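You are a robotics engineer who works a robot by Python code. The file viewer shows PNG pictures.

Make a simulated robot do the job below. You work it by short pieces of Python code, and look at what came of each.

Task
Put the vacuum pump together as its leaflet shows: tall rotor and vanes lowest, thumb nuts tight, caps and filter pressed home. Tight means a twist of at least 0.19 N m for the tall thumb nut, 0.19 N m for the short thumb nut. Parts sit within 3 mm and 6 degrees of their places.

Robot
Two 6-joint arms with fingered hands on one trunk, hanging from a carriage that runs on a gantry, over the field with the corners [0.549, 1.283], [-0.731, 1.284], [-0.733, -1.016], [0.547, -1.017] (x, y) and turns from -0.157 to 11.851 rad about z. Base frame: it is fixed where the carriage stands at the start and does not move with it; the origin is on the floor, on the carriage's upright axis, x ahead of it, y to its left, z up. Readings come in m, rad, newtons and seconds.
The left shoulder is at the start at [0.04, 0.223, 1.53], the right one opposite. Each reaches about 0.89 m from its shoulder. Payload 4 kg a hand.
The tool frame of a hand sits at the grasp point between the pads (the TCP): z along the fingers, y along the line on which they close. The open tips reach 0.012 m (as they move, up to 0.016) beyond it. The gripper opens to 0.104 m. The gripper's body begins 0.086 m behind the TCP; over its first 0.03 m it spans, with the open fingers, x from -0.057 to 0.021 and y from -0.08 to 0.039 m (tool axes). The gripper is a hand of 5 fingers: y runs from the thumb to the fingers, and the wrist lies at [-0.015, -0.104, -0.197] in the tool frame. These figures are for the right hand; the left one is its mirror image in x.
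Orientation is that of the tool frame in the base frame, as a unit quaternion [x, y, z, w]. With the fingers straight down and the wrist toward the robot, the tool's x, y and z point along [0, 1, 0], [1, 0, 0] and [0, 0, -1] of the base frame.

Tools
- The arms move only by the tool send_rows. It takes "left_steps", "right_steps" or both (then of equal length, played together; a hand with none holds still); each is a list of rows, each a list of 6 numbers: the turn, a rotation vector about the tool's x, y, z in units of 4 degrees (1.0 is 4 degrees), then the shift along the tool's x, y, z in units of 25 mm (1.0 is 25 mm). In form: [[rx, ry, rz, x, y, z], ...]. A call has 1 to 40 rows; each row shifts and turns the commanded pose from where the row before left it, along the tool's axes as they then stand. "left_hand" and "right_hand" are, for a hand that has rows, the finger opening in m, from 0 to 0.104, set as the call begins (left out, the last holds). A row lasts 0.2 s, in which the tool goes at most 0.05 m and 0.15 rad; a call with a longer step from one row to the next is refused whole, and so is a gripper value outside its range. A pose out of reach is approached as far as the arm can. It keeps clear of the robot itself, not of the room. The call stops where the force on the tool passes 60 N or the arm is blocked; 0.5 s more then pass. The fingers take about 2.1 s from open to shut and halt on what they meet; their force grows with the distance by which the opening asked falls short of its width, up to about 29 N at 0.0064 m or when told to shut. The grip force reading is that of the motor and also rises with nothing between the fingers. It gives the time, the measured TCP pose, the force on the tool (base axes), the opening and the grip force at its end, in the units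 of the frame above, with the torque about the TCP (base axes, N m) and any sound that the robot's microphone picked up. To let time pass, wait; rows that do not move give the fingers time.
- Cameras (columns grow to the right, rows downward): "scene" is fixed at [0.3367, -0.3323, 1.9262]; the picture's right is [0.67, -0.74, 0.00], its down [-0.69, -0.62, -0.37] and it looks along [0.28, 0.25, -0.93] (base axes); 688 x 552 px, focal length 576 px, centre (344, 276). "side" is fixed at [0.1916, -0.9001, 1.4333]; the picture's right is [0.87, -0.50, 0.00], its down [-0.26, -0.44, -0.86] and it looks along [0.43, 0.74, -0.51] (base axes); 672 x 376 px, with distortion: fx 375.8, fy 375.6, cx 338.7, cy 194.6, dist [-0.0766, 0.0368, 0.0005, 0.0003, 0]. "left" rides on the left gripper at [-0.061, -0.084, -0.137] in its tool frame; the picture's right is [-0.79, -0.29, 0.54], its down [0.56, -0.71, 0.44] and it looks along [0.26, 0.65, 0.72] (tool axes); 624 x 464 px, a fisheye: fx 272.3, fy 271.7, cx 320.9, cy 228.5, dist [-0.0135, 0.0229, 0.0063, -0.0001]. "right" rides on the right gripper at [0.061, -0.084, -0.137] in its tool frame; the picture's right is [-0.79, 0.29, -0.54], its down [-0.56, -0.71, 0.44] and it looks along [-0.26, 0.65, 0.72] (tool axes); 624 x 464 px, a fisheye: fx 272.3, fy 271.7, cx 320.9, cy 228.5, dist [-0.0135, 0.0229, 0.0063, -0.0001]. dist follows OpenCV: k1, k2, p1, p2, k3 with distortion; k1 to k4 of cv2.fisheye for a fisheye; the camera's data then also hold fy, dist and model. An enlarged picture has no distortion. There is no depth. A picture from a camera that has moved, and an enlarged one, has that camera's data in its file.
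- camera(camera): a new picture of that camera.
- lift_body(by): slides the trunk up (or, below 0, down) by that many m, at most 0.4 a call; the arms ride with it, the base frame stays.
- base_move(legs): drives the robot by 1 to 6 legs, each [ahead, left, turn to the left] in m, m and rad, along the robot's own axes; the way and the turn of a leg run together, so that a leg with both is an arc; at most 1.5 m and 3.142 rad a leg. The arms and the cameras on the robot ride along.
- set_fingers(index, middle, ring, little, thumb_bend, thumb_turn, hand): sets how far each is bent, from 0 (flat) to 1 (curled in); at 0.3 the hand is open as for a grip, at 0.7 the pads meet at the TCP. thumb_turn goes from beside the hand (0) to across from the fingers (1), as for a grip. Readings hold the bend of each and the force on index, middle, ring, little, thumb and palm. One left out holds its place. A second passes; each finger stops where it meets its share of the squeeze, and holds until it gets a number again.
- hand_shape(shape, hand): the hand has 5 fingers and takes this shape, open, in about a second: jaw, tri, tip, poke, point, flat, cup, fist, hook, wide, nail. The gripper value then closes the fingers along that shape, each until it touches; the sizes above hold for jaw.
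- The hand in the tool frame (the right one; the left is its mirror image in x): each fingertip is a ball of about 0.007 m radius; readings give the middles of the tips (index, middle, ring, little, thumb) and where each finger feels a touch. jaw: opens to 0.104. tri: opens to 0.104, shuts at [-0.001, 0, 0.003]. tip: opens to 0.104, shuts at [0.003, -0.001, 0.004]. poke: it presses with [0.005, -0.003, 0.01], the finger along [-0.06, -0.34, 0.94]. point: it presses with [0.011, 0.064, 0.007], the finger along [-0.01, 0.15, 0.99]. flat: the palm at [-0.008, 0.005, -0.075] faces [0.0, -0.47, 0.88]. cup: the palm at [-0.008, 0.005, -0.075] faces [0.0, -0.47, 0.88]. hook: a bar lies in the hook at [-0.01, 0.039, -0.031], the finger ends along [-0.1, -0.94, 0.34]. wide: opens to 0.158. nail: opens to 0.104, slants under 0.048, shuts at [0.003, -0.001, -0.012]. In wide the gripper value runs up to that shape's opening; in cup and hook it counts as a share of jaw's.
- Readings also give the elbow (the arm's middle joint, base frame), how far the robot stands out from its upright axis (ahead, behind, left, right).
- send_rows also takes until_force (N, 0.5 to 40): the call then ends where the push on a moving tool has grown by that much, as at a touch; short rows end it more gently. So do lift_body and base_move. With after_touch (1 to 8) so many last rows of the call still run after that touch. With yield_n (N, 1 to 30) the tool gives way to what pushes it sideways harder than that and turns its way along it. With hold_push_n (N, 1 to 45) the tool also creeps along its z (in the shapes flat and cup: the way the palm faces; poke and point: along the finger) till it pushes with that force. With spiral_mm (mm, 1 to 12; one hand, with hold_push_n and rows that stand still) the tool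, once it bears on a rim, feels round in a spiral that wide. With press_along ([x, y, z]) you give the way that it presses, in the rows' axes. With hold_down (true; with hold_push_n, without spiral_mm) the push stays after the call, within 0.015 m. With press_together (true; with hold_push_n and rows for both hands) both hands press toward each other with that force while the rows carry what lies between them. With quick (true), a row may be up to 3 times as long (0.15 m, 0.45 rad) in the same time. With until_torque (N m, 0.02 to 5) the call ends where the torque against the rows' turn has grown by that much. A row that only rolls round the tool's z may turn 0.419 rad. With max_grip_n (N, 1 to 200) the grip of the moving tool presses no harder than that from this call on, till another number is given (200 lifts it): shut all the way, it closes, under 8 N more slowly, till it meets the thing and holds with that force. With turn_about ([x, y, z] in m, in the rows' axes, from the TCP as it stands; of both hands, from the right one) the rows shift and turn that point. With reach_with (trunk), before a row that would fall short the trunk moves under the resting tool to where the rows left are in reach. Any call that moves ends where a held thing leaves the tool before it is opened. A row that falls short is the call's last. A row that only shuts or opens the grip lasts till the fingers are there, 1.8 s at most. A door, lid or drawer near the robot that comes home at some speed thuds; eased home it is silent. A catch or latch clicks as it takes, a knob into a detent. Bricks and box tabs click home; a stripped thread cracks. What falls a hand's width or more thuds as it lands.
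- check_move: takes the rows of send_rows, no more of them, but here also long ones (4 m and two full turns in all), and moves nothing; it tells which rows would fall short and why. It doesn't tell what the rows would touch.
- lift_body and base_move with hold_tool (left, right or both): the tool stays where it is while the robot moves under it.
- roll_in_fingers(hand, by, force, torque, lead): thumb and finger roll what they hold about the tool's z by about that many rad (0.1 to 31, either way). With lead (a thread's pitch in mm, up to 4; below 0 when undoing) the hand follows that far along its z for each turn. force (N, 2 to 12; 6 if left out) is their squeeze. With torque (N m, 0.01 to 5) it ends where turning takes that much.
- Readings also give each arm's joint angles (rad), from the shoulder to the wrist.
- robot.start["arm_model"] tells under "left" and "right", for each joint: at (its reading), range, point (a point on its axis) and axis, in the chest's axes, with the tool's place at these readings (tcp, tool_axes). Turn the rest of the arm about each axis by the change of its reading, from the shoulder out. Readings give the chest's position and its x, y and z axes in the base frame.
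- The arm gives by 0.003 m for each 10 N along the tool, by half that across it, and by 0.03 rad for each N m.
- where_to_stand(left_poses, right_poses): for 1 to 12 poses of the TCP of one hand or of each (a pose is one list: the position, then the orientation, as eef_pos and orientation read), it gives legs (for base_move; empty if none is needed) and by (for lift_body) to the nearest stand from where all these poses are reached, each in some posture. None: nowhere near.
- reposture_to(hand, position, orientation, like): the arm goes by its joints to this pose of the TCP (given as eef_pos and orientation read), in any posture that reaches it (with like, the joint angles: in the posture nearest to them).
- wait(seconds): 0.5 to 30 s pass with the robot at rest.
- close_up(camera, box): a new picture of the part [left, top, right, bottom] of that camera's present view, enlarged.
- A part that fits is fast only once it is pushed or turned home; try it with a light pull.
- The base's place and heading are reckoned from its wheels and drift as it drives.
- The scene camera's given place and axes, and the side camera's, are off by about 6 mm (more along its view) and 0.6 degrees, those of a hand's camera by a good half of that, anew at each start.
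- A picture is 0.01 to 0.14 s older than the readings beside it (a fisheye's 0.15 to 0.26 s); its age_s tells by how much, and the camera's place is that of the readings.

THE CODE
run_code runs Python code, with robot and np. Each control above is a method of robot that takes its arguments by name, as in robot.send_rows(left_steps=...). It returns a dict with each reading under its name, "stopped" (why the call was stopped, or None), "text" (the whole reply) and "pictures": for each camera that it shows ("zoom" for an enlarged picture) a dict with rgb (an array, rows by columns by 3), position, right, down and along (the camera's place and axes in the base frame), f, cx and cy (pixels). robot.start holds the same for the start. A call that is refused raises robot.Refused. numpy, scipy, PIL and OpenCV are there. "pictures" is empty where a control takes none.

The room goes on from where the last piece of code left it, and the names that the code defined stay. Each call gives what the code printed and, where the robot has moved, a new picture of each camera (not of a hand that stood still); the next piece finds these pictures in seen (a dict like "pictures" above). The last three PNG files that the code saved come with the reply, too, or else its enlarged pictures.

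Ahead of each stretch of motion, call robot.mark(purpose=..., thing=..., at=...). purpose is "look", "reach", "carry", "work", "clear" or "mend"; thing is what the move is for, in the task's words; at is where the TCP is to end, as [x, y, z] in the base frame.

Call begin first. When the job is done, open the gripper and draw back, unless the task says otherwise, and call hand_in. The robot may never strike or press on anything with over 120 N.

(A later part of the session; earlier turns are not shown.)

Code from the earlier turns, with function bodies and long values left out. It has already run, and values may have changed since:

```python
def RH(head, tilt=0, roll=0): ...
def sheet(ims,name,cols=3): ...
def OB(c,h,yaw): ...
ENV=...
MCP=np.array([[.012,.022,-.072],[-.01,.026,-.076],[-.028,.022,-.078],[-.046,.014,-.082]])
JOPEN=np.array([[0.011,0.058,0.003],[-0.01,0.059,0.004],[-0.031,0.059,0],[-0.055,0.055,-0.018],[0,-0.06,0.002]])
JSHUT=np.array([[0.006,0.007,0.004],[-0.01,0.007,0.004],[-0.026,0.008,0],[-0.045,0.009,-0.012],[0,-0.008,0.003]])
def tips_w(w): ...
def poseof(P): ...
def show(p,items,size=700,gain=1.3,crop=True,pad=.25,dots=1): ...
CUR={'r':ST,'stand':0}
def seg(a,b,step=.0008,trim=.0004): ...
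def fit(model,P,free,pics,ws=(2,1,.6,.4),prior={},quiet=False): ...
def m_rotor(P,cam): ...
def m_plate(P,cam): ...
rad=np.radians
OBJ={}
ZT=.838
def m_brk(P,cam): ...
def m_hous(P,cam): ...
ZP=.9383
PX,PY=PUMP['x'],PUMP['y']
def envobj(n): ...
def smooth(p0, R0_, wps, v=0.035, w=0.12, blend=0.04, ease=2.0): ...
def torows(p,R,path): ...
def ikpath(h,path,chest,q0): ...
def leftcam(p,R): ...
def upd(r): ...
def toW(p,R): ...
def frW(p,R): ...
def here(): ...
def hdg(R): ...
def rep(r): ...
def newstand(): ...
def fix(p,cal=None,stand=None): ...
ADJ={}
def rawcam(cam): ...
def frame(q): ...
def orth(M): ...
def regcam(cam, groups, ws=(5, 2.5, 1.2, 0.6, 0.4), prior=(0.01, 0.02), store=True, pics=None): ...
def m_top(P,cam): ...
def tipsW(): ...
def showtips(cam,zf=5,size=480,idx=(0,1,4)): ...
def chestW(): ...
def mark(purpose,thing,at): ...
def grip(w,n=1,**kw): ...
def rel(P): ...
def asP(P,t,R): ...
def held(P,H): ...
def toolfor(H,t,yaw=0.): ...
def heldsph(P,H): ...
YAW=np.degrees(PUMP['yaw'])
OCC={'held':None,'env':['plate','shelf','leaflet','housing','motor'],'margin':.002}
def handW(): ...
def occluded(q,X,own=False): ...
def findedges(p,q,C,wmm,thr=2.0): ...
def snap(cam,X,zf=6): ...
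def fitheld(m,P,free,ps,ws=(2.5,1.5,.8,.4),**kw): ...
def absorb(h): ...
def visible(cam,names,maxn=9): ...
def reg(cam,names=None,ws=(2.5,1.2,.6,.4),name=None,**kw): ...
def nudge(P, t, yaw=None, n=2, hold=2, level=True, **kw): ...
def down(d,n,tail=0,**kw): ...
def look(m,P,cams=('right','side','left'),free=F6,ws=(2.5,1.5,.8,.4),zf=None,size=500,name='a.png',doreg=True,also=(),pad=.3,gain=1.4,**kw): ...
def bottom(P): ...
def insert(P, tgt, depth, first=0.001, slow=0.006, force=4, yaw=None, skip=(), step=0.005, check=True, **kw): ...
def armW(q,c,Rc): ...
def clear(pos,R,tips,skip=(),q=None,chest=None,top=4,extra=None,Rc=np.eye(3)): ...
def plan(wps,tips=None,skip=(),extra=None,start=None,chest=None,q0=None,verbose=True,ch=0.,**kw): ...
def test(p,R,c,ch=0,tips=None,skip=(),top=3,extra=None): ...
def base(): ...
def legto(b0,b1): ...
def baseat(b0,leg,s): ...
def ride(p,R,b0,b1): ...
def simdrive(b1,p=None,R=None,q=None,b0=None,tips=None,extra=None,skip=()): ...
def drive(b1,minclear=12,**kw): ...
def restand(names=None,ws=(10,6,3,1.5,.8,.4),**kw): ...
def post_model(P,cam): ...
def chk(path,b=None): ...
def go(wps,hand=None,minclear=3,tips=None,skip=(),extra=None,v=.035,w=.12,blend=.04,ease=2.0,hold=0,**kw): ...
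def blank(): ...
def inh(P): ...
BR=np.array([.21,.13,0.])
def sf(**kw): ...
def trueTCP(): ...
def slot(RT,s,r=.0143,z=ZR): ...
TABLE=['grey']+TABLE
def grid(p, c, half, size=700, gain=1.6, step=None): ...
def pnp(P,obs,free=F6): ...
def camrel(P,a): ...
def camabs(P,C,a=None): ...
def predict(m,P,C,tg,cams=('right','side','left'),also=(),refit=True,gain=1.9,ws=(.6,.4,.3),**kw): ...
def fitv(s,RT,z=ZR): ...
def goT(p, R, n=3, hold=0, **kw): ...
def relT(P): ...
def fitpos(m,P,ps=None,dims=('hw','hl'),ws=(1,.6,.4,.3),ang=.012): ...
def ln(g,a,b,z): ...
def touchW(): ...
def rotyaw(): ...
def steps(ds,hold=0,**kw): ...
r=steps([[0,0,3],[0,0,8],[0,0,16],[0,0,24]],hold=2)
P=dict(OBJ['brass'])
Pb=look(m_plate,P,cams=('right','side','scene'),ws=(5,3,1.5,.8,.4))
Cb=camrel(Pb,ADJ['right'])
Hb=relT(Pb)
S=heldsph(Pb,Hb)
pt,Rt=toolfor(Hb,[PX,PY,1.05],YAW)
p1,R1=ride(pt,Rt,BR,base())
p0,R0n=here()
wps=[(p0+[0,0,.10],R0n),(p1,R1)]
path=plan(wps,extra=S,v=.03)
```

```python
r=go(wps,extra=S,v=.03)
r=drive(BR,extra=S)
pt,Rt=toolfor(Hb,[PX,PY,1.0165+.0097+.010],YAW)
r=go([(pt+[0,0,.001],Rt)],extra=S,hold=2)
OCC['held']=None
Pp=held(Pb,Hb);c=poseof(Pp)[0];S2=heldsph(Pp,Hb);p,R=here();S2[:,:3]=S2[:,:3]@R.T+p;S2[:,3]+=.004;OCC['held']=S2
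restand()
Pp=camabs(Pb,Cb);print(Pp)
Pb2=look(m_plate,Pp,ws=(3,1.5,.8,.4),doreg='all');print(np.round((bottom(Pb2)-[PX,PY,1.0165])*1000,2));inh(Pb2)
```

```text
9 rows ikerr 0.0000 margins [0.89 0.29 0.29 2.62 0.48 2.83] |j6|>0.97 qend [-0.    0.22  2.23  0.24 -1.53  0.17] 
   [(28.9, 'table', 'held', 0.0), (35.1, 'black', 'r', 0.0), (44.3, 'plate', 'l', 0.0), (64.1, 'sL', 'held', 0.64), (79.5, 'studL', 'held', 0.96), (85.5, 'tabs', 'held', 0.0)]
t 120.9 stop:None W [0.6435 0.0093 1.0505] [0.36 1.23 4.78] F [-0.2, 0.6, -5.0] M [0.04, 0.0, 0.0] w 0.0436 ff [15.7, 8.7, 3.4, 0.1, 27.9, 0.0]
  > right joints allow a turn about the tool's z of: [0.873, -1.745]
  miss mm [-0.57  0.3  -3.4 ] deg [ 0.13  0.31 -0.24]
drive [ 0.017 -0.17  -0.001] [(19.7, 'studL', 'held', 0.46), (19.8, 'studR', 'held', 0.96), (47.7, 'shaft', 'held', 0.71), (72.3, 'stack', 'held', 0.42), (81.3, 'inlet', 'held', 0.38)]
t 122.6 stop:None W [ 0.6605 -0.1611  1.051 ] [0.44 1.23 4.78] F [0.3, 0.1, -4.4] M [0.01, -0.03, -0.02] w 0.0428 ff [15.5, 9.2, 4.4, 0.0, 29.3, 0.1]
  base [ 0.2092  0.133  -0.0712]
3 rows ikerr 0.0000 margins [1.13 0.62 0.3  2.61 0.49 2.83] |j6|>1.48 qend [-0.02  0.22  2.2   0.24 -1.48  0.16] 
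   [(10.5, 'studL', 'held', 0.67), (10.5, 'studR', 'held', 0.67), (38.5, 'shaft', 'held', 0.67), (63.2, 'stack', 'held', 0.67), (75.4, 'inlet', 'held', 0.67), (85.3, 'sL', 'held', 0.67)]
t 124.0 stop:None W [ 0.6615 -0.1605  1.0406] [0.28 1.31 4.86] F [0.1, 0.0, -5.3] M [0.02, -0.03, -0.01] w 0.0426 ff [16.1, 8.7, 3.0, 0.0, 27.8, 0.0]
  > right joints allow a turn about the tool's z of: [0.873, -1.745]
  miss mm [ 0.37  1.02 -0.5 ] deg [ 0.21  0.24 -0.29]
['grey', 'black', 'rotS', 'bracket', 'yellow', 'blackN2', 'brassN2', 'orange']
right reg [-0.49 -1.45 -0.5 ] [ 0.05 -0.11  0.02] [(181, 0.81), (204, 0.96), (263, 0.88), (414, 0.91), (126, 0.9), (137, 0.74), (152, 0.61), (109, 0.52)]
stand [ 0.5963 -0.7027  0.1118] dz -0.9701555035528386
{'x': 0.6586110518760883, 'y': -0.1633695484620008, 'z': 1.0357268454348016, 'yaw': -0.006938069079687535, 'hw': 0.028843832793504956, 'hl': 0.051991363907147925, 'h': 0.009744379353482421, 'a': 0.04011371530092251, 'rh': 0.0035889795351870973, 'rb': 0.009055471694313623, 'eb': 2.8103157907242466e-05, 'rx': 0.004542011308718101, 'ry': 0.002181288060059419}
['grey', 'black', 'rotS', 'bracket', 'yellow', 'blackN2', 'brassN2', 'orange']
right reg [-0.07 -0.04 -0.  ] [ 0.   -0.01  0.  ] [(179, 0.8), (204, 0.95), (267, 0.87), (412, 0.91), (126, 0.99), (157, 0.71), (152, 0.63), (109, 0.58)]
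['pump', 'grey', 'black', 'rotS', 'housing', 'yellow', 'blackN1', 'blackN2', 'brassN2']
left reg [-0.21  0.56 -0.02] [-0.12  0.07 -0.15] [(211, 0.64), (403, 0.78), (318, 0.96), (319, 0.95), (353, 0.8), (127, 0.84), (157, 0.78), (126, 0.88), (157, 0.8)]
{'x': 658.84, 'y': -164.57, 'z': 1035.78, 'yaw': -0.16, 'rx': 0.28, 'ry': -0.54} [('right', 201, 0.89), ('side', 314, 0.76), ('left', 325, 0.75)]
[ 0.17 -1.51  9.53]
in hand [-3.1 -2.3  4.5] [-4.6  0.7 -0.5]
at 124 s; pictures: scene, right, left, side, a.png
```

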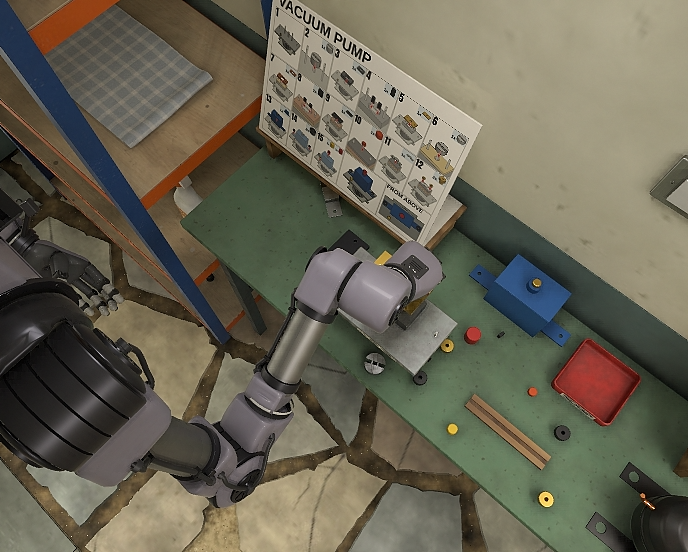

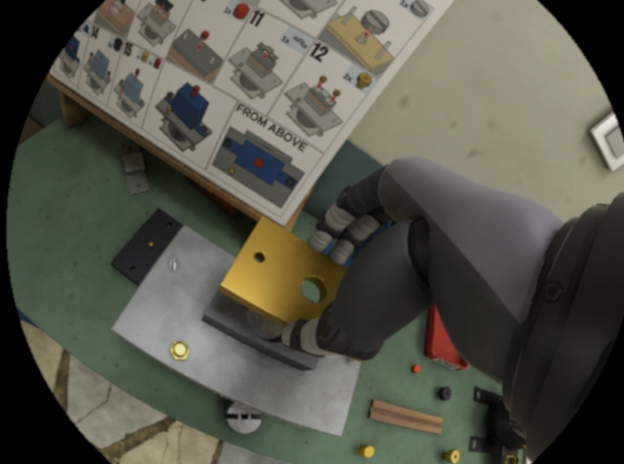

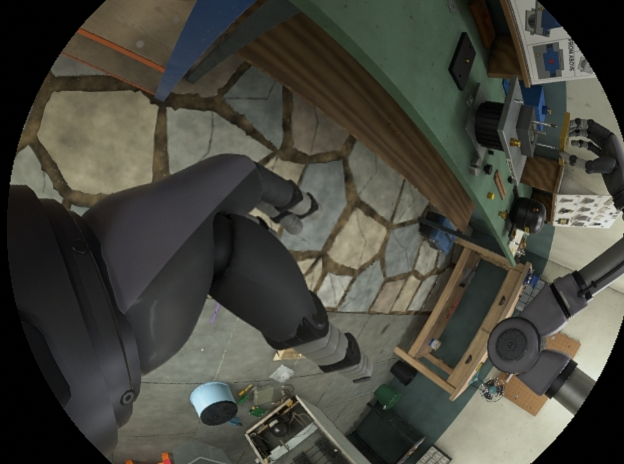

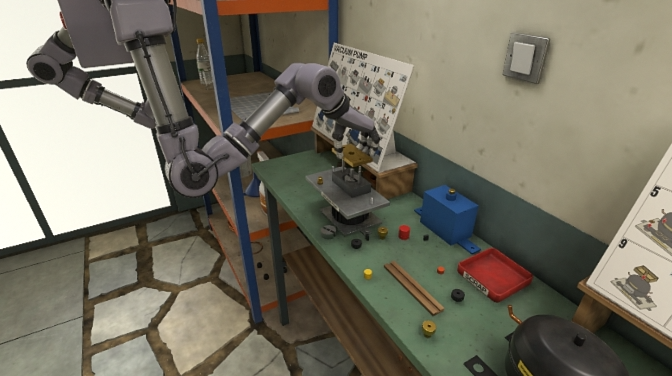

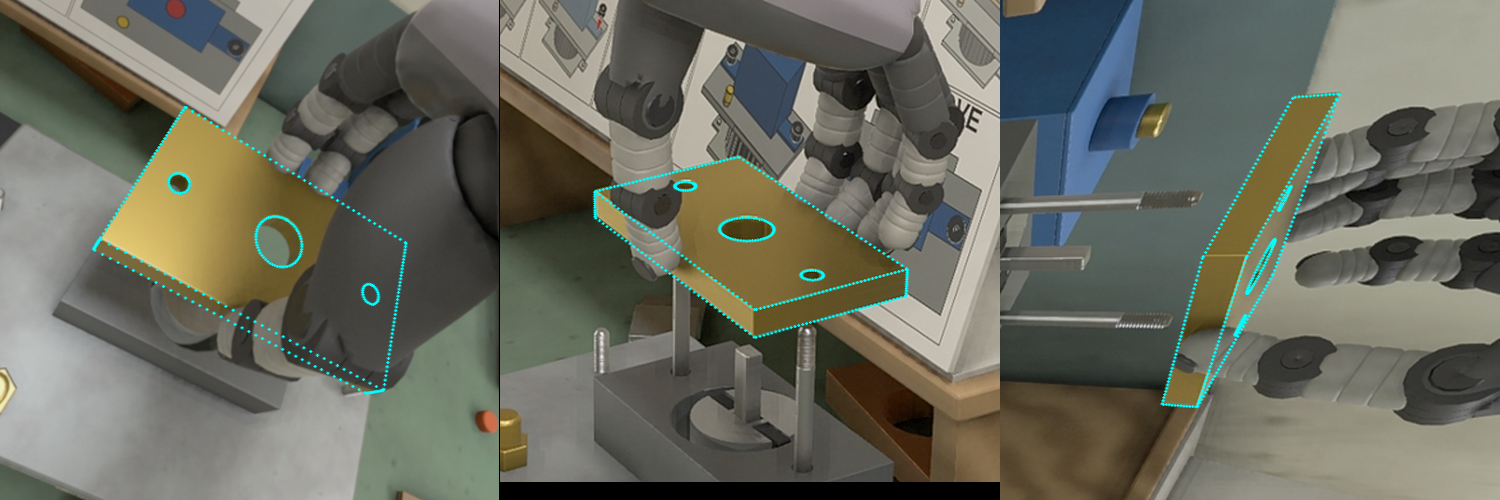

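```python
Pn=nudge(Pb2,[PX,PY,1.0165+.0097+.003])
Pb3=look(m_plate,Pn,ws=(1.5,.8,.4),doreg='all');print(np.round((bottom(Pb3)-[PX,PY,1.0165])*1000,2));H=inh(Pb3)
p,R=here();print(test(p-[0,0,.055],R,chestW()[0],0,np.array(CUR['r']['right_fingertips']),top=6))
```

```text
t 124.9 stop:None W [ 0.6602 -0.1608  1.033 ] [0.32 0.9  4.46] F [0.4, -0.5, -4.5] M [-0.02, 0.01, 0.0] w 0.0426 ff [16.6, 8.7, 3.7, 0.1, 29.2, 0.1]
  > right joints allow a turn about the tool's z of: [0.873, -1.745]
['grey', 'black', 'rotS', 'bracket', 'yellow', 'blackN2', 'brassN2', 'orange']
right reg [-0.31  1.22  1.66] [-0.06 -0.17 -0.07] [(169, 0.78), (207, 0.96), (266, 0.85), (418, 0.85), (126, 0.98), (108, 0.71), (154, 0.62), (109, 0.61)]
['pump', 'grey', 'black', 'rotS', 'housing', 'yellow', 'blackN1', 'blackN2', 'brassN2']
left reg [-0.02  0.76 -0.11] [-0.11  0.05 -0.16] [(207, 0.61), (404, 0.78), (318, 0.95), (314, 0.95), (354, 0.82), (127, 0.85), (157, 0.8), (126, 0.84), (157, 0.84)]
{'x': 658.29, 'y': -162.19, 'z': 1029.31, 'yaw': -1.19, 'rx': 0.61, 'ry': -0.14} [('right', 192, 0.9), ('side', 314, 0.81), ('left', 256, 0.48)]
[-0.45  0.92  3.07]
in hand [-1.7 -2.   3.5] [-3.9  0.6 -1.6]
([(3.2, 'stack', 'm'), (17.2, 'studR', 'l'), (20.2, 'shaft', 'm'), (28.4, 'plate', 'm'), (33.5, 'studL', 'i'), (36.7, 'motor', 'm')], array([-0.08,  0.17,  2.06,  0.19, -1.3 ,  0.1 ]), 0.46)
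at 125 s; pictures: scene, right, side, a.png
```

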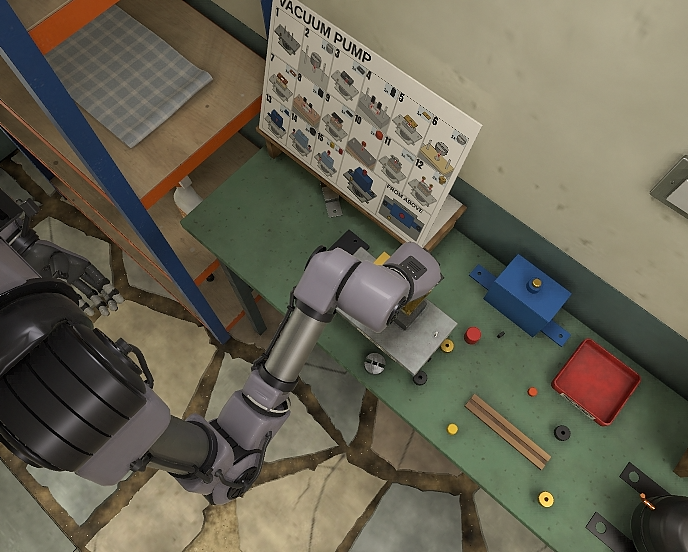

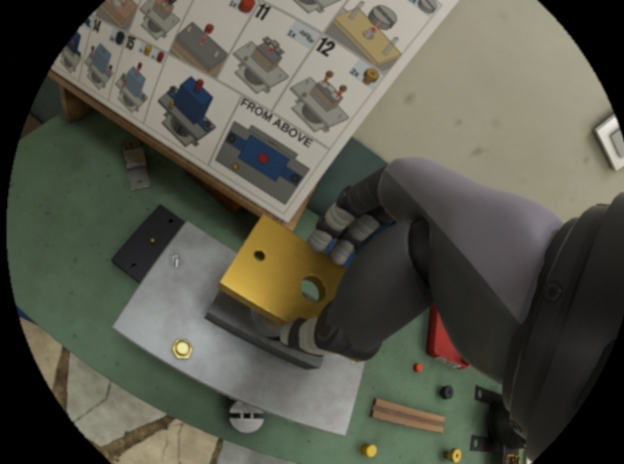

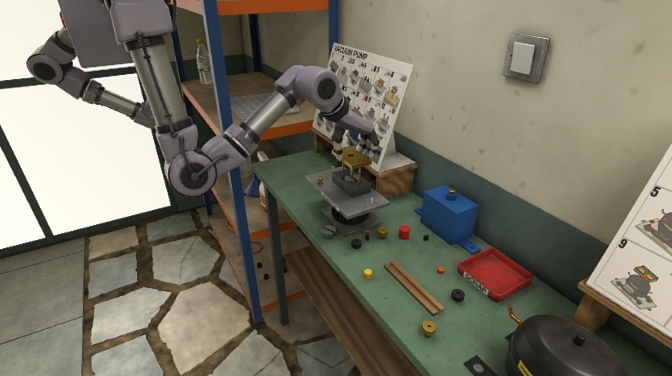

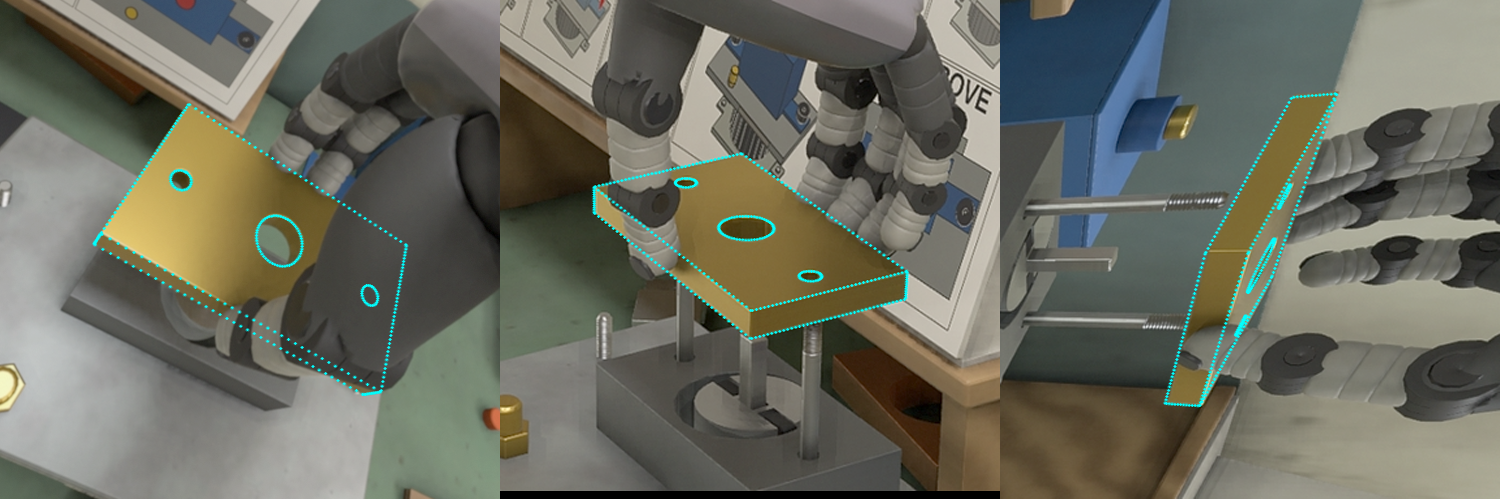

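```python
r=insert(Pb3,[PX,PY],.058,force=6,check=False,slow=.008,step=.006)
print(touchW())
Pn=held(Pb3,H)
Pb4=look(m_plate,Pn,ws=(3,1.5,.8,.4),doreg='all');print(np.round((bottom(Pb4)-[PX,PY,.9643])*1000,2));inh(Pb4)
```

```text
t 128.9 stop:stopped in row 15 (right hand): the force on the tool changed by as much as was asked; the commanded pose now lies on the row's line, as far along as the tool got W [ 0.6608 -0.1616  0.979 ] [1.13 0.85 4.53] F [-0.8, 2.7, -4.5] M [-0.06, 0.02, -0.01] w 0.0426 ff [15.1, 9.5, 3.8, 0.0, 29.1, 0.0]
  > right joints allow a turn about the tool's z of: [1.222, -1.745]
  > stopped in row 15 (right hand): the force on the tool changed by as much as was asked; the commanded pose now lies on the row's line, as far along as the tool got
  moved mm [  0.6  -0.8 -54. ]
[array([ 0.6874, -0.153 ,  0.9761]), array([ 0.6869, -0.1702,  0.9746]), array([ 0.6876, -0.1878,  0.9765]), None, array([ 0.628 , -0.1615,  0.9758])]
['pump', 'black', 'rotS', 'bracket', 'yellow', 'orange']
right reg [-0.71 -0.39 -0.92] [ 0.06 -0.01  0.02] [(161, 0.6), (187, 0.94), (253, 0.9), (426, 0.91), (126, 0.77), (109, 0.8)]
['black', 'rotS', 'housing', 'yellow', 'blackN1', 'blackN2', 'brassN2', 'orange']
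left reg [0.11 0.88 0.29] [-0.1   0.09 -0.16] [(318, 0.98), (311, 0.95), (280, 0.74), (127, 0.8), (157, 0.8), (125, 0.84), (157, 0.65), (71, 0.55)]
{'x': 659.32, 'y': -163.42, 'z': 974.46, 'yaw': -0.08, 'rx': 0.11, 'ry': -0.16} [('right', 179, 0.93), ('side', 302, 0.82), ('left', 311, 0.8)]
[ 0.58 -0.39  0.41]
in hand [-2.2 -1.6  4.4] [-4.4  0.6 -1.3]
at 129 s; pictures: scene, right, side, a.png
```

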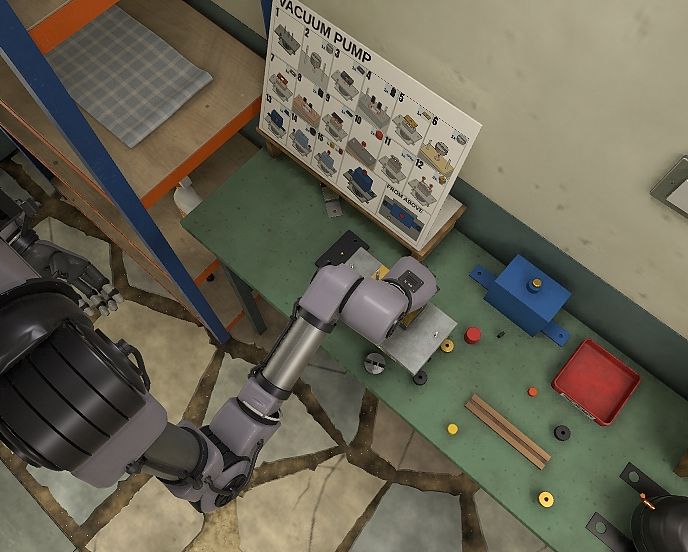

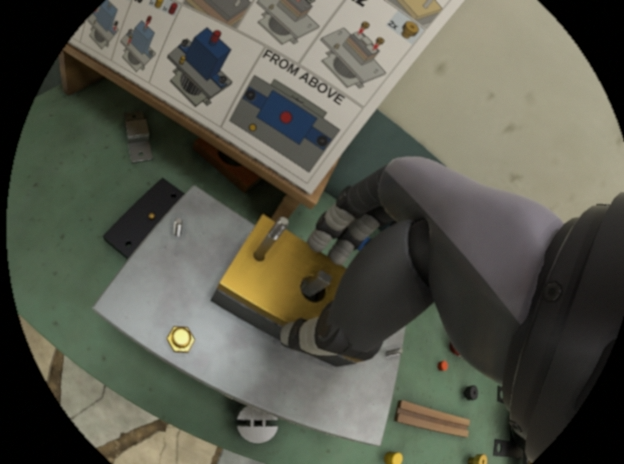

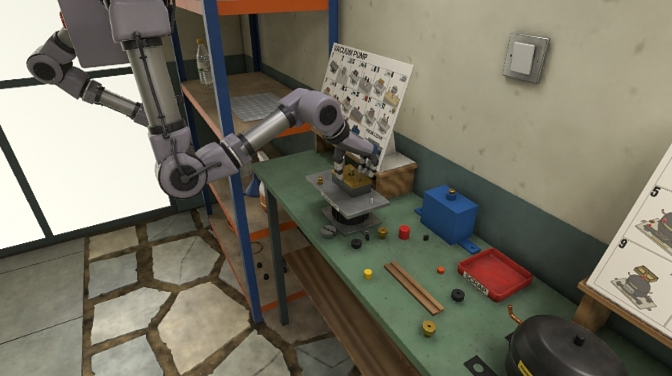

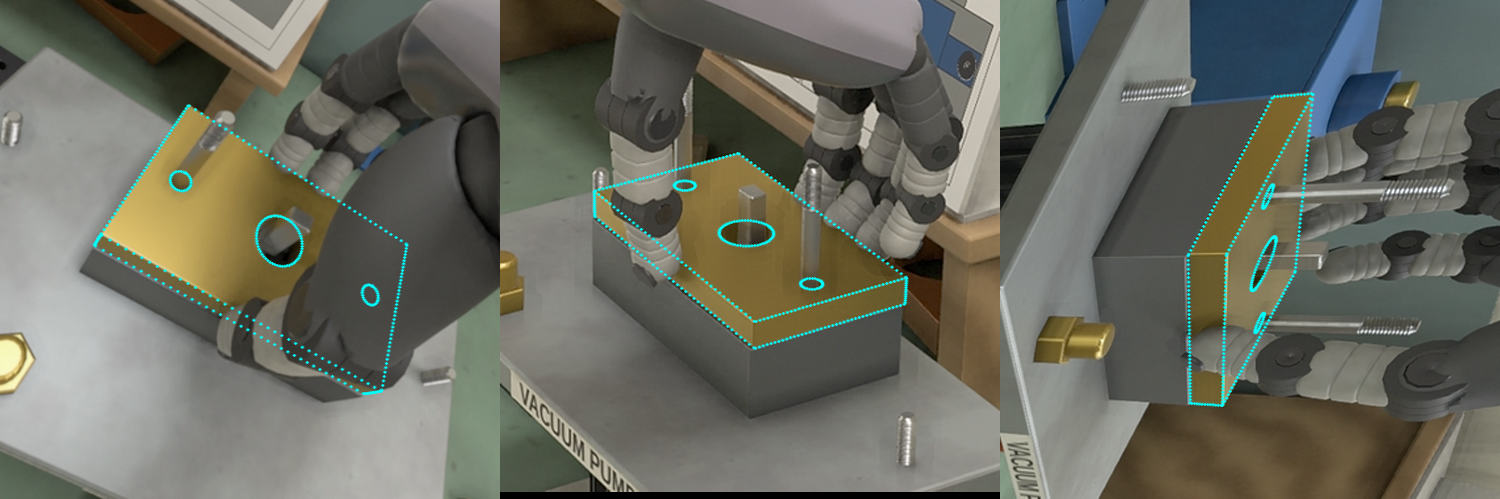

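```python
OBJ['brass']=dict(Pb4,z=.9741,rx=0,ry=0);
ENV['stack']=OB([PX,PY,(ZP+.9741)/2],[.029,.0522,(.9741-ZP)/2],YAW)
# probe the plate box
for k in('plate','motor','foot','tabs'):
    g=np.stack(np.meshgrid(np.arange(.5,.8,.001),np.arange(-.33,0,.002),np.arange(.839,.96,.001),indexing='ij'),-1).reshape(-1,3)
    I=g[ENV[k](g)<0];print(k,I.min(0),I.max(0))
c=chestW()[0];print(c,JOPEN,JSHUT,MCP)
for x in(.540,.545,.55):
  for tl in(0,2,4,7):
    for hd in(5,12,21):
        for w in(.104,.09):
            t=test(np.array([x,-.2026+.002+(x-.5674)*np.tan(rad(hd)),.8505]),RH(hd,tl,0),c,0,tips_w(w),skip=('table',),top=3)
            print(x,tl,hd,w,t[0] if t else None)
```

```text
plate [ 0.579 -0.276  0.927] [ 0.702 -0.05   0.938]
motor [ 0.613 -0.208  0.839] [ 0.704 -0.118  0.929]
foot [ 0.605 -0.232  0.839] [ 0.711 -0.096  0.845]
tabs [ 0.647 -0.256  0.839] [ 0.67  -0.072  0.845]
[0.2086 0.1311 1.4207] [[ 0.011  0.058  0.003]
 [-0.01   0.059  0.004]
 [-0.031  0.059  0.   ]
 [-0.055  0.055 -0.018]
 [ 0.    -0.06   0.002]] [[ 0.006  0.007  0.004]
 [-0.01   0.007  0.004]
 [-0.026  0.008  0.   ]
 [-0.045  0.009 -0.012]
 [ 0.    -0.008  0.003]] [[ 0.012  0.022 -0.072]
 [-0.01   0.026 -0.076]
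 [-0.028  0.022 -0.078]
 [-0.046  0.014 -0.082]]
0.54 0 5 0.104 [(-1.6, 'foot', 'm'), (0.0, 'plate', 'm'), (5.3, 'rotS', 'i')]
0.54 0 5 0.09 [(-1.1, 'rotS', 'm'), (-0.1, 'plate', 'r'), (4.4, 'foot', 'r')]
0.54 0 12 0.104 [(-2.4, 'foot', 'r'), (-2.1, 'plate', 'l'), (5.0, 'rotS', 'i')]
0.54 0 12 0.09 [(-2.4, 'plate', 'l'), (-1.3, 'rotS', 'm'), (1.9, 'foot', 'r')]
0.54 0 21 0.104 [(-7.2, 'plate', 'l'), (-2.5, 'foot', 'r'), (4.1, 'rotS', 'i')]
0.54 0 21 0.09 [(-7.3, 'plate', 'l'), (-2.3, 'rotS', 'm'), (0.1, 'foot', 'r')]
0.54 2 5 0.104 [(-1.2, 'foot', 'm'), (0.6, 'plate', 'm'), (5.6, 'rotS', 'i')]
0.54 2 5 0.09 [(-1.0, 'rotS', 'm'), (0.7, 'plate', 'm'), (5.2, 'foot', 'r')]
0.54 2 12 0.104 [(-1.9, 'plate', 'l'), (-1.3, 'foot', 'm'), (5.3, 'rotS', 'i')]
0.54 2 12 0.09 [(-2.2, 'plate', 'l'), (-1.2, 'rotS', 'm'), (3.0, 'foot', 'r')]
0.54 2 21 0.104 [(-4.9, 'plate', 'l'), (-0.4, 'foot', 'r'), (4.4, 'rotS', 'i')]
0.54 2 21 0.09 [(-5.0, 'plate', 'l'), (-2.2, 'rotS', 'm'), (1.4, 'foot', 'r')]
0.54 4 5 0.104 [(-0.0, 'foot', 'm'), (1.8, 'plate', 'm'), (5.6, 'rotS', 'i')]
0.54 4 5 0.09 [(-0.9, 'rotS', 'm'), (1.9, 'plate', 'm'), (5.9, 'foot', 'm')]
0.54 4 12 0.104 [(-0.9, 'plate', 'l'), (-0.1, 'foot', 'm'), (5.4, 'rotS', 'i')]
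0.54 4 12 0.09 [(-1.2, 'plate', 'l'), (-1.2, 'rotS', 'm'), (4.3, 'foot', 'r')]
0.54 4 21 0.104 [(-4.1, 'plate', 'l'), (0.7, 'foot', 'm'), (4.4, 'rotS', 'i')]
0.54 4 21 0.09 [(-4.4, 'plate', 'l'), (-2.1, 'rotS', 'm'), (2.9, 'foot', 'r')]
0.54 7 5 0.104 [(2.4, 'foot', 'm'), (3.8, 'plate', 'l'), (5.7, 'rotS', 'm')]
0.54 7 5 0.09 [(-1.0, 'rotS', 'm'), (3.3, 'plate', 'l'), (7.0, 'foot', 'm')]
0.54 7 12 0.104 [(1.2, 'plate', 'l'), (2.3, 'foot', 'm'), (5.5, 'rotS', 'm')]
0.54 7 12 0.09 [(-1.2, 'rotS', 'm'), (0.6, 'plate', 'l'), (6.5, 'foot', 'r')]
0.54 7 21 0.104 [(-3.6, 'plate', 'l'), (3.0, 'foot', 'm'), (4.5, 'rotS', 'm')]
0.54 7 21 0.09 [(-3.9, 'plate', 'l'), (-2.2, 'rotS', 'm'), (5.3, 'foot', 'r')]
0.545 0 5 0.104 [(-6.4, 'foot', 'm'), (-3.3, 'plate', 'm'), (8.6, 'motor', 'i')]
0.545 0 5 0.09 [(-3.3, 'plate', 'm'), (0.0, 'foot', 'r'), (3.8, 'rotS', 'm')]
0.545 0 12 0.104 [(-6.5, 'foot', 'm'), (-6.1, 'plate', 'l'), (9.5, 'motor', 'i')]
0.545 0 12 0.09 [(-6.2, 'plate', 'l'), (-1.8, 'foot', 'r'), (3.6, 'rotS', 'm')]
0.545 0 21 0.104 [(-9.2, 'plate', 'palm'), (-5.6, 'foot', 'm'), (8.9, 'rotS', 'i')]
0.545 0 21 0.09 [(-9.4, 'plate', 'l'), (-2.5, 'foot', 'r'), (2.9, 'rotS', 'm')]
0.545 2 5 0.104 [(-4.4, 'foot', 'm'), (-2.5, 'plate', 'r'), (8.6, 'motor', 'i')]
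0.545 2 5 0.09 [(-2.6, 'plate', 'r'), (0.6, 'foot', 'm'), (3.9, 'rotS', 'm')]
0.545 2 12 0.104 [(-4.4, 'foot', 'm'), (-4.1, 'plate', 'r'), (9.4, 'motor', 'i')]
0.545 2 12 0.09 [(-4.2, 'plate', 'r'), (-0.1, 'foot', 'r'), (3.7, 'rotS', 'm')]
0.545 2 21 0.104 [(-9.8, 'plate', 'l'), (-4.2, 'foot', 'm'), (9.1, 'rotS', 'i')]
0.545 2 21 0.09 [(-9.9, 'plate', 'l'), (-0.7, 'foot', 'r'), (3.0, 'rotS', 'm')]
0.545 4 5 0.104 [(-2.4, 'foot', 'm'), (-1.9, 'plate', 'm'), (8.6, 'motor', 'i')]
0.545 4 5 0.09 [(-1.8, 'plate', 'm'), (1.3, 'foot', 'm'), (3.9, 'rotS', 'm')]
0.545 4 12 0.104 [(-3.8, 'plate', 'l'), (-2.4, 'foot', 'm'), (9.4, 'motor', 'i')]
0.545 4 12 0.09 [(-4.2, 'plate', 'l'), (1.1, 'foot', 'm'), (3.7, 'rotS', 'm')]
0.545 4 21 0.104 [(-7.5, 'plate', 'l'), (-2.2, 'foot', 'm'), (9.3, 'rotS', 'i')]
0.545 4 21 0.09 [(-7.5, 'plate', 'l'), (1.2, 'foot', 'r'), (3.0, 'rotS', 'm')]
0.545 7 5 0.104 [(-0.1, 'plate', 'm'), (0.7, 'foot', 'm'), (8.7, 'motor', 'i')]
0.545 7 5 0.09 [(0.1, 'plate', 'm'), (3.0, 'foot', 'm'), (3.8, 'rotS', 'm')]
0.545 7 12 0.104 [(-2.6, 'plate', 'l'), (0.7, 'foot', 'm'), (9.5, 'motor', 'i')]
0.545 7 12 0.09 [(-2.9, 'plate', 'l'), (2.8, 'foot', 'm'), (3.7, 'rotS', 'm')]
0.545 7 21 0.104 [(-5.2, 'plate', 'l'), (0.8, 'foot', 'm'), (9.6, 'rotS', 'i')]
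0.545 7 21 0.09 [(-5.6, 'plate', 'l'), (3.0, 'rotS', 'm'), (3.4, 'foot', 'm')]
0.55 0 5 0.104 [(-8.2, 'plate', 'm'), (-6.5, 'foot', 'm'), (3.8, 'motor', 'i')]
0.55 0 5 0.09 [(-8.2, 'plate', 'm'), (-4.6, 'foot', 'm'), (7.7, 'motor', 'i')]
0.55 0 12 0.104 [(-10.4, 'plate', 'palm'), (-6.5, 'foot', 'm'), (4.4, 'motor', 'i')]
0.55 0 12 0.09 [(-10.4, 'plate', 'palm'), (-4.9, 'foot', 'm'), (8.3, 'motor', 'i')]
0.55 0 21 0.104 [(-14.2, 'plate', 'palm'), (-6.5, 'foot', 'm'), (4.4, 'motor', 'm')]
0.55 0 21 0.09 [(-14.2, 'plate', 'palm'), (-4.1, 'foot', 'm'), (8.0, 'rotS', 'm')]
0.55 2 5 0.104 [(-5.6, 'plate', 'm'), (-4.4, 'foot', 'm'), (3.8, 'motor', 'i')]
0.55 2 5 0.09 [(-5.6, 'plate', 'm'), (-3.8, 'foot', 'm'), (8.2, 'motor', 'i')]
0.55 2 12 0.104 [(-8.6, 'plate', 'l'), (-4.4, 'foot', 'm'), (4.3, 'motor', 'i')]
0.55 2 12 0.09 [(-8.7, 'plate', 'l'), (-4.0, 'foot', 'm'), (8.7, 'rotS', 'm')]
0.55 2 21 0.104 [(-11.5, 'plate', 'palm'), (-4.4, 'foot', 'm'), (4.9, 'motor', 'm')]
0.55 2 21 0.09 [(-11.5, 'plate', 'palm'), (-3.4, 'foot', 'm'), (8.1, 'rotS', 'm')]
0.55 4 5 0.104 [(-4.7, 'plate', 'r'), (-2.4, 'foot', 'm'), (3.8, 'motor', 'i')]
0.55 4 5 0.09 [(-4.8, 'plate', 'r'), (-2.3, 'foot', 'm'), (8.8, 'motor', 'i')]
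0.55 4 12 0.104 [(-6.1, 'plate', 'l'), (-2.4, 'foot', 'm'), (4.3, 'motor', 'i')]
0.55 4 12 0.09 [(-6.1, 'plate', 'l'), (-2.4, 'foot', 'm'), (8.7, 'rotS', 'm')]
0.55 4 21 0.104 [(-10.4, 'plate', 'l'), (-2.4, 'foot', 'm'), (5.5, 'motor', 'm')]
0.55 4 21 0.09 [(-10.6, 'plate', 'l'), (-2.0, 'foot', 'm'), (8.2, 'rotS', 'm')]
0.55 7 5 0.104 [(-3.8, 'plate', 'm'), (0.7, 'foot', 'm'), (3.9, 'motor', 'i')]
0.55 7 5 0.09 [(-3.7, 'plate', 'm'), (0.2, 'foot', 'm'), (8.7, 'rotS', 'm')]
0.55 7 12 0.104 [(-5.2, 'plate', 'r'), (0.7, 'foot', 'm'), (4.4, 'motor', 'i')]
0.55 7 12 0.09 [(-5.5, 'plate', 'l'), (0.1, 'foot', 'm'), (8.7, 'rotS', 'm')]
0.55 7 21 0.104 [(-8.7, 'plate', 'l'), (0.7, 'foot', 'm'), (6.6, 'motor', 'm')]
0.55 7 21 0.09 [(-8.7, 'plate', 'l'), (0.4, 'foot', 'm'), (8.1, 'rotS', 'm')]
at 129 s; pictures: none, as the robot has not moved
```

```python
X=np.array([.58,-.2026,.85])
ps=[snap('side',X,6),snap('left',X,6),snap('scene',X,6),snap('right',X,4)]
def m_line(P,cam): return [seg([.526,-.3,ZT],[.526,-.1,ZT]),seg([.605,-.232,ZT+.007],[.605,-.096,ZT+.007]),seg([.605,-.232,ZT+.007],[.711,-.232,ZT+.007])]
Z=dict(x=0,y=0,z=0,yaw=0)
sheet([show(p,[(m_rotor,OBJ['rotS']),(m_line,Z)],640,crop=False,gain=1.7,dots=.7) for p in ps],'a.png',2)
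```

```text
at 129 s; pictures: a.png
```

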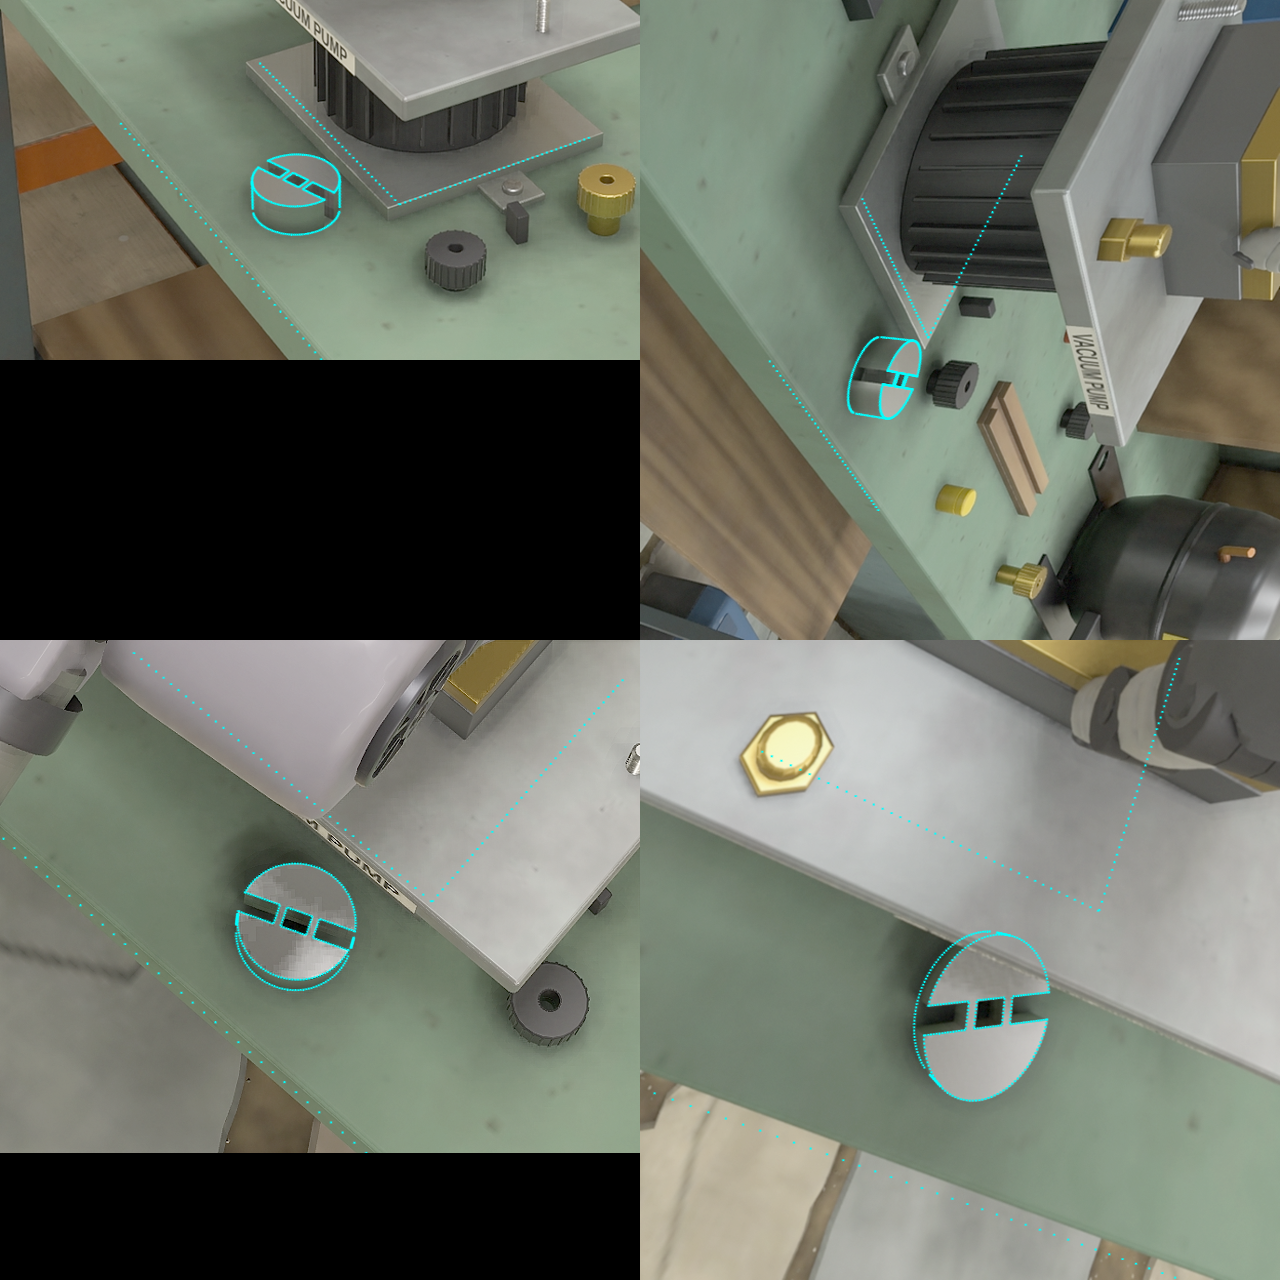

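```python
def m_foot(P,cam):
    w,l,h=P['hw'],P['hl'],P['h']
    return [seg([-w,-l,0],[-w,l,0]),seg([-w,-l,-h],[-w,l,-h]),seg([-w,-l,0],[-w+.03,-l,0]),seg([-w,l,0],[-w+.03,l,0]),seg([w-.03,-l,0],[w,-l,0])]
F=dict(x=PX,y=PY,z=.8435,yaw=rad(YAW),hw=.058,hl=.070,h=.0055)
OCC['held']=None;oe=OCC['env'];OCC['env']=['plate']
ps=[snap('side',[.63,-.18,.845],5),snap('left',[.61,-.15,.845],6)]
F=fit(m_foot,F,['z','hw','hl','h'],ps,(3,1.5,.8,.4));OCC['env']=oe
sheet([show(p,[(m_foot,F)],640,gain=1.7,dots=.7) for p in ps],'a.png',2)
ENV['foot']=OB([PX,PY,(ZT+F['z'])/2],[F['hw'],F['hl'],(F['z']-ZT)/2],YAW)
print(PX-F['hw'])
```

```text
{'z': 845.66, 'hw': 60.4, 'hl': 70.59, 'h': 6.9} [('side', 188, 0.98), ('left', 156, 0.99)]
0.5983599154804683
at 129 s; pictures: a.png
```

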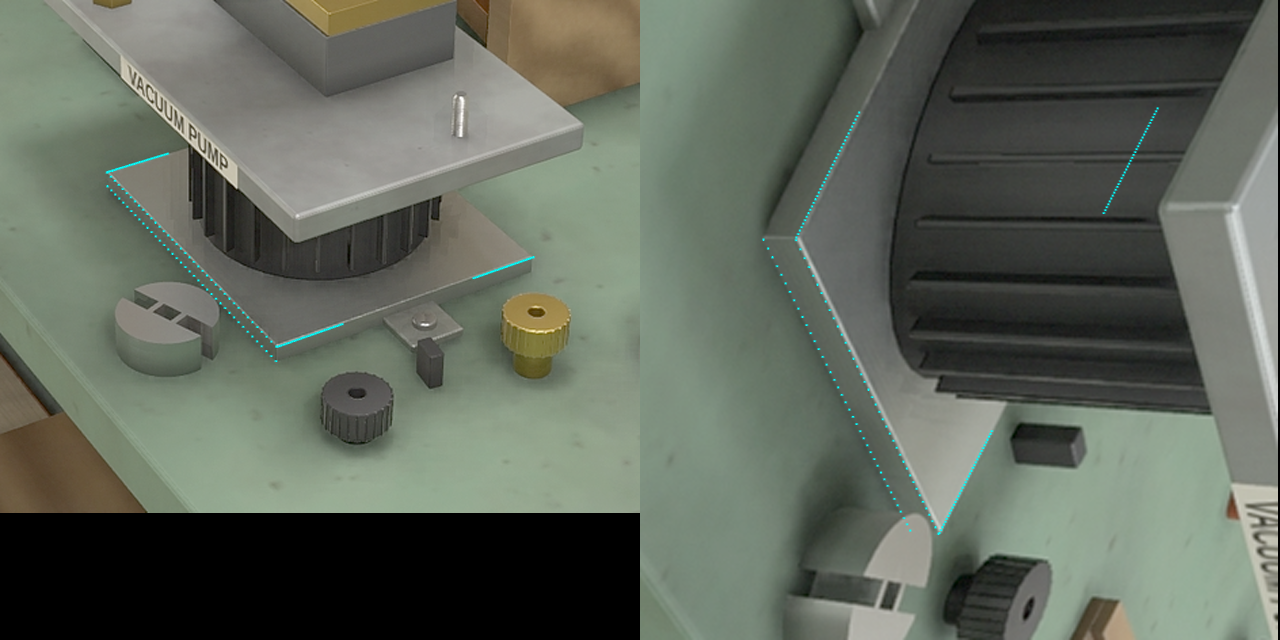

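```python
def byF(Fp,R,w=.104):
    T=tips_w(w);return np.array(Fp)-R@((T[0]+T[1])/2)
rc=np.array([OBJ['rotS']['x'],OBJ['rotS']['y']]);hd=5;u=np.array([np.cos(rad(hd)),np.sin(rad(hd))])
c=chestW()[0]
for tl in(8,12,15,18):
    R=RH(hd,tl,0)
    for s,z in((-.01,.885),(.0,.872),(.012,.869),(.028,.868),(.028,.8525)):
        p=byF(np.r_[rc+u*s,z],R);print(tl,s,z,p,test(p,R,c,0,JOPEN,top=3)[0])
R=RH(hd,1.5,0)
for s in(-.026,-.029,-.032):
    p=np.r_[rc+u*s,.8522];print(p,test(p,R,c,0,tips_w(.04),skip=('rotS',),top=3))
```

```text
8 -0.01 0.885 [ 0.4993 -0.2091  0.8803] [(19.5, 'plate', 'm'), (23.7, 'rotS', 'm'), (39.6, 'table', 'm')]
8 0.0 0.872 [ 0.5092 -0.2082  0.8673] [(10.7, 'rotS', 'm'), (14.1, 'plate', 'm'), (26.6, 'table', 'm')]
8 0.012 0.869 [ 0.5212 -0.2072  0.8643] [(6.5, 'plate', 'm'), (7.7, 'rotS', 'm'), (21.8, 'foot', 'm')]
8 0.028 0.868 [ 0.5371 -0.2058  0.8633] [(-3.7, 'plate', 'l'), (10.2, 'rotS', 'm'), (15.0, 'foot', 'm')]
8 0.028 0.8525 [ 0.5371 -0.2058  0.8478] [(-0.4, 'foot', 'm'), (1.8, 'rotS', 'i'), (7.1, 'table', 'm')]
12 -0.01 0.885 [ 0.4997 -0.209   0.8763] [(21.7, 'plate', 'm'), (23.7, 'rotS', 'm'), (39.6, 'table', 'm')]
12 0.0 0.872 [ 0.5097 -0.2082  0.8633] [(10.7, 'rotS', 'm'), (17.3, 'plate', 'm'), (26.6, 'table', 'm')]
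12 0.012 0.869 [ 0.5216 -0.2071  0.8603] [(7.7, 'rotS', 'm'), (9.2, 'plate', 'm'), (21.8, 'foot', 'm')]
12 0.028 0.868 [ 0.5376 -0.2057  0.8593] [(-0.1, 'plate', 'm'), (10.2, 'rotS', 'i'), (15.0, 'foot', 'm')]
12 0.028 0.8525 [ 0.5376 -0.2057  0.8438] [(-0.4, 'foot', 'm'), (1.4, 'rotS', 'i'), (7.1, 'table', 'm')]
15 -0.01 0.885 [ 0.5003 -0.209   0.8732] [(23.4, 'plate', 'm'), (23.7, 'rotS', 'm'), (39.6, 'table', 'm')]
15 0.0 0.872 [ 0.5102 -0.2081  0.8602] [(10.7, 'rotS', 'm'), (19.7, 'plate', 'm'), (26.6, 'table', 'm')]
15 0.012 0.869 [ 0.5222 -0.2071  0.8572] [(7.7, 'rotS', 'm'), (11.3, 'plate', 'm'), (21.8, 'foot', 'm')]
15 0.028 0.868 [ 0.5381 -0.2057  0.8562] [(2.4, 'plate', 'm'), (10.2, 'rotS', 'i'), (15.0, 'foot', 'm')]
15 0.028 0.8525 [ 0.5381 -0.2057  0.8407] [(-0.3, 'foot', 'm'), (1.2, 'rotS', 'i'), (7.1, 'table', 'm')]
18 -0.01 0.885 [ 0.501  -0.2089  0.8703] [(23.8, 'rotS', 'm'), (24.9, 'plate', 'm'), (39.7, 'table', 'm')]
18 0.0 0.872 [ 0.5109 -0.2081  0.8573] [(10.8, 'rotS', 'm'), (22.1, 'plate', 'm'), (26.7, 'table', 'm')]
18 0.012 0.869 [ 0.5229 -0.207   0.8543] [(7.8, 'rotS', 'm'), (13.6, 'plate', 'm'), (21.8, 'foot', 'm')]
18 0.028 0.868 [ 0.5388 -0.2056  0.8533] [(5.2, 'plate', 'm'), (10.1, 'rotS', 'i'), (15.1, 'foot', 'm')]
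18 0.028 0.8525 [ 0.5388 -0.2056  0.8378] [(-0.3, 'foot', 'm'), (1.0, 'rotS', 'i'), (7.2, 'table', 'm')]
[ 0.5415 -0.2049  0.8522] ([(0.4, 'plate', 'm'), (3.9, 'table', 'm'), (17.6, 'foot', 'm')], array([-0.47,  0.29,  1.93,  0.25, -0.77,  0.02]), 0.58)
[ 0.5385 -0.2051  0.8522] ([(2.7, 'plate', 'm'), (3.9, 'table', 'm'), (20.0, 'foot', 'm')], array([-0.48,  0.29,  1.94,  0.25, -0.77,  0.02]), 0.58)
[ 0.5355 -0.2054  0.8522] ([(3.9, 'table', 'm'), (5.3, 'plate', 'm'), (22.3, 'foot', 'm')], array([-0.49,  0.3 ,  1.94,  0.24, -0.76,  0.03]), 0.57)
at 129 s; pictures: none, as the robot has not moved
```

```python
p0,R0n=here()
R18=RH(hd,18,0);pA=byF(np.r_[rc+u*(-.002),.877],R18)
wps=[(p0+[0,0,.068],R0n),(np.array([.56,-.185,1.05]),RH(3,8,2)),(np.array([.488,-.209,.98]),R18),(pA+[-.015,0,.025],R18),(pA,R18)]
path=plan(wps,tips=JOPEN,v=.04);print(chk(path))
```

```text
12 rows ikerr 0.0000 margins [0.23 0.58 0.06 2.54 0.52 2.18] |j6|>0.25 qend [-0.69  0.32  1.91  0.18 -0.25  0.09] 
   [(15.8, 'rotS', 'm', 0.98), (20.7, 'plate', 'r', 0.84), (22.8, 'stack', 't', 0.0), (27.5, 'studR', 'r', 0.29), (31.7, 'table', 'm', 0.98), (37.1, 'foot', 'm', 0.98)]
every row is in reach
at 129 s; pictures: scene, side
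```

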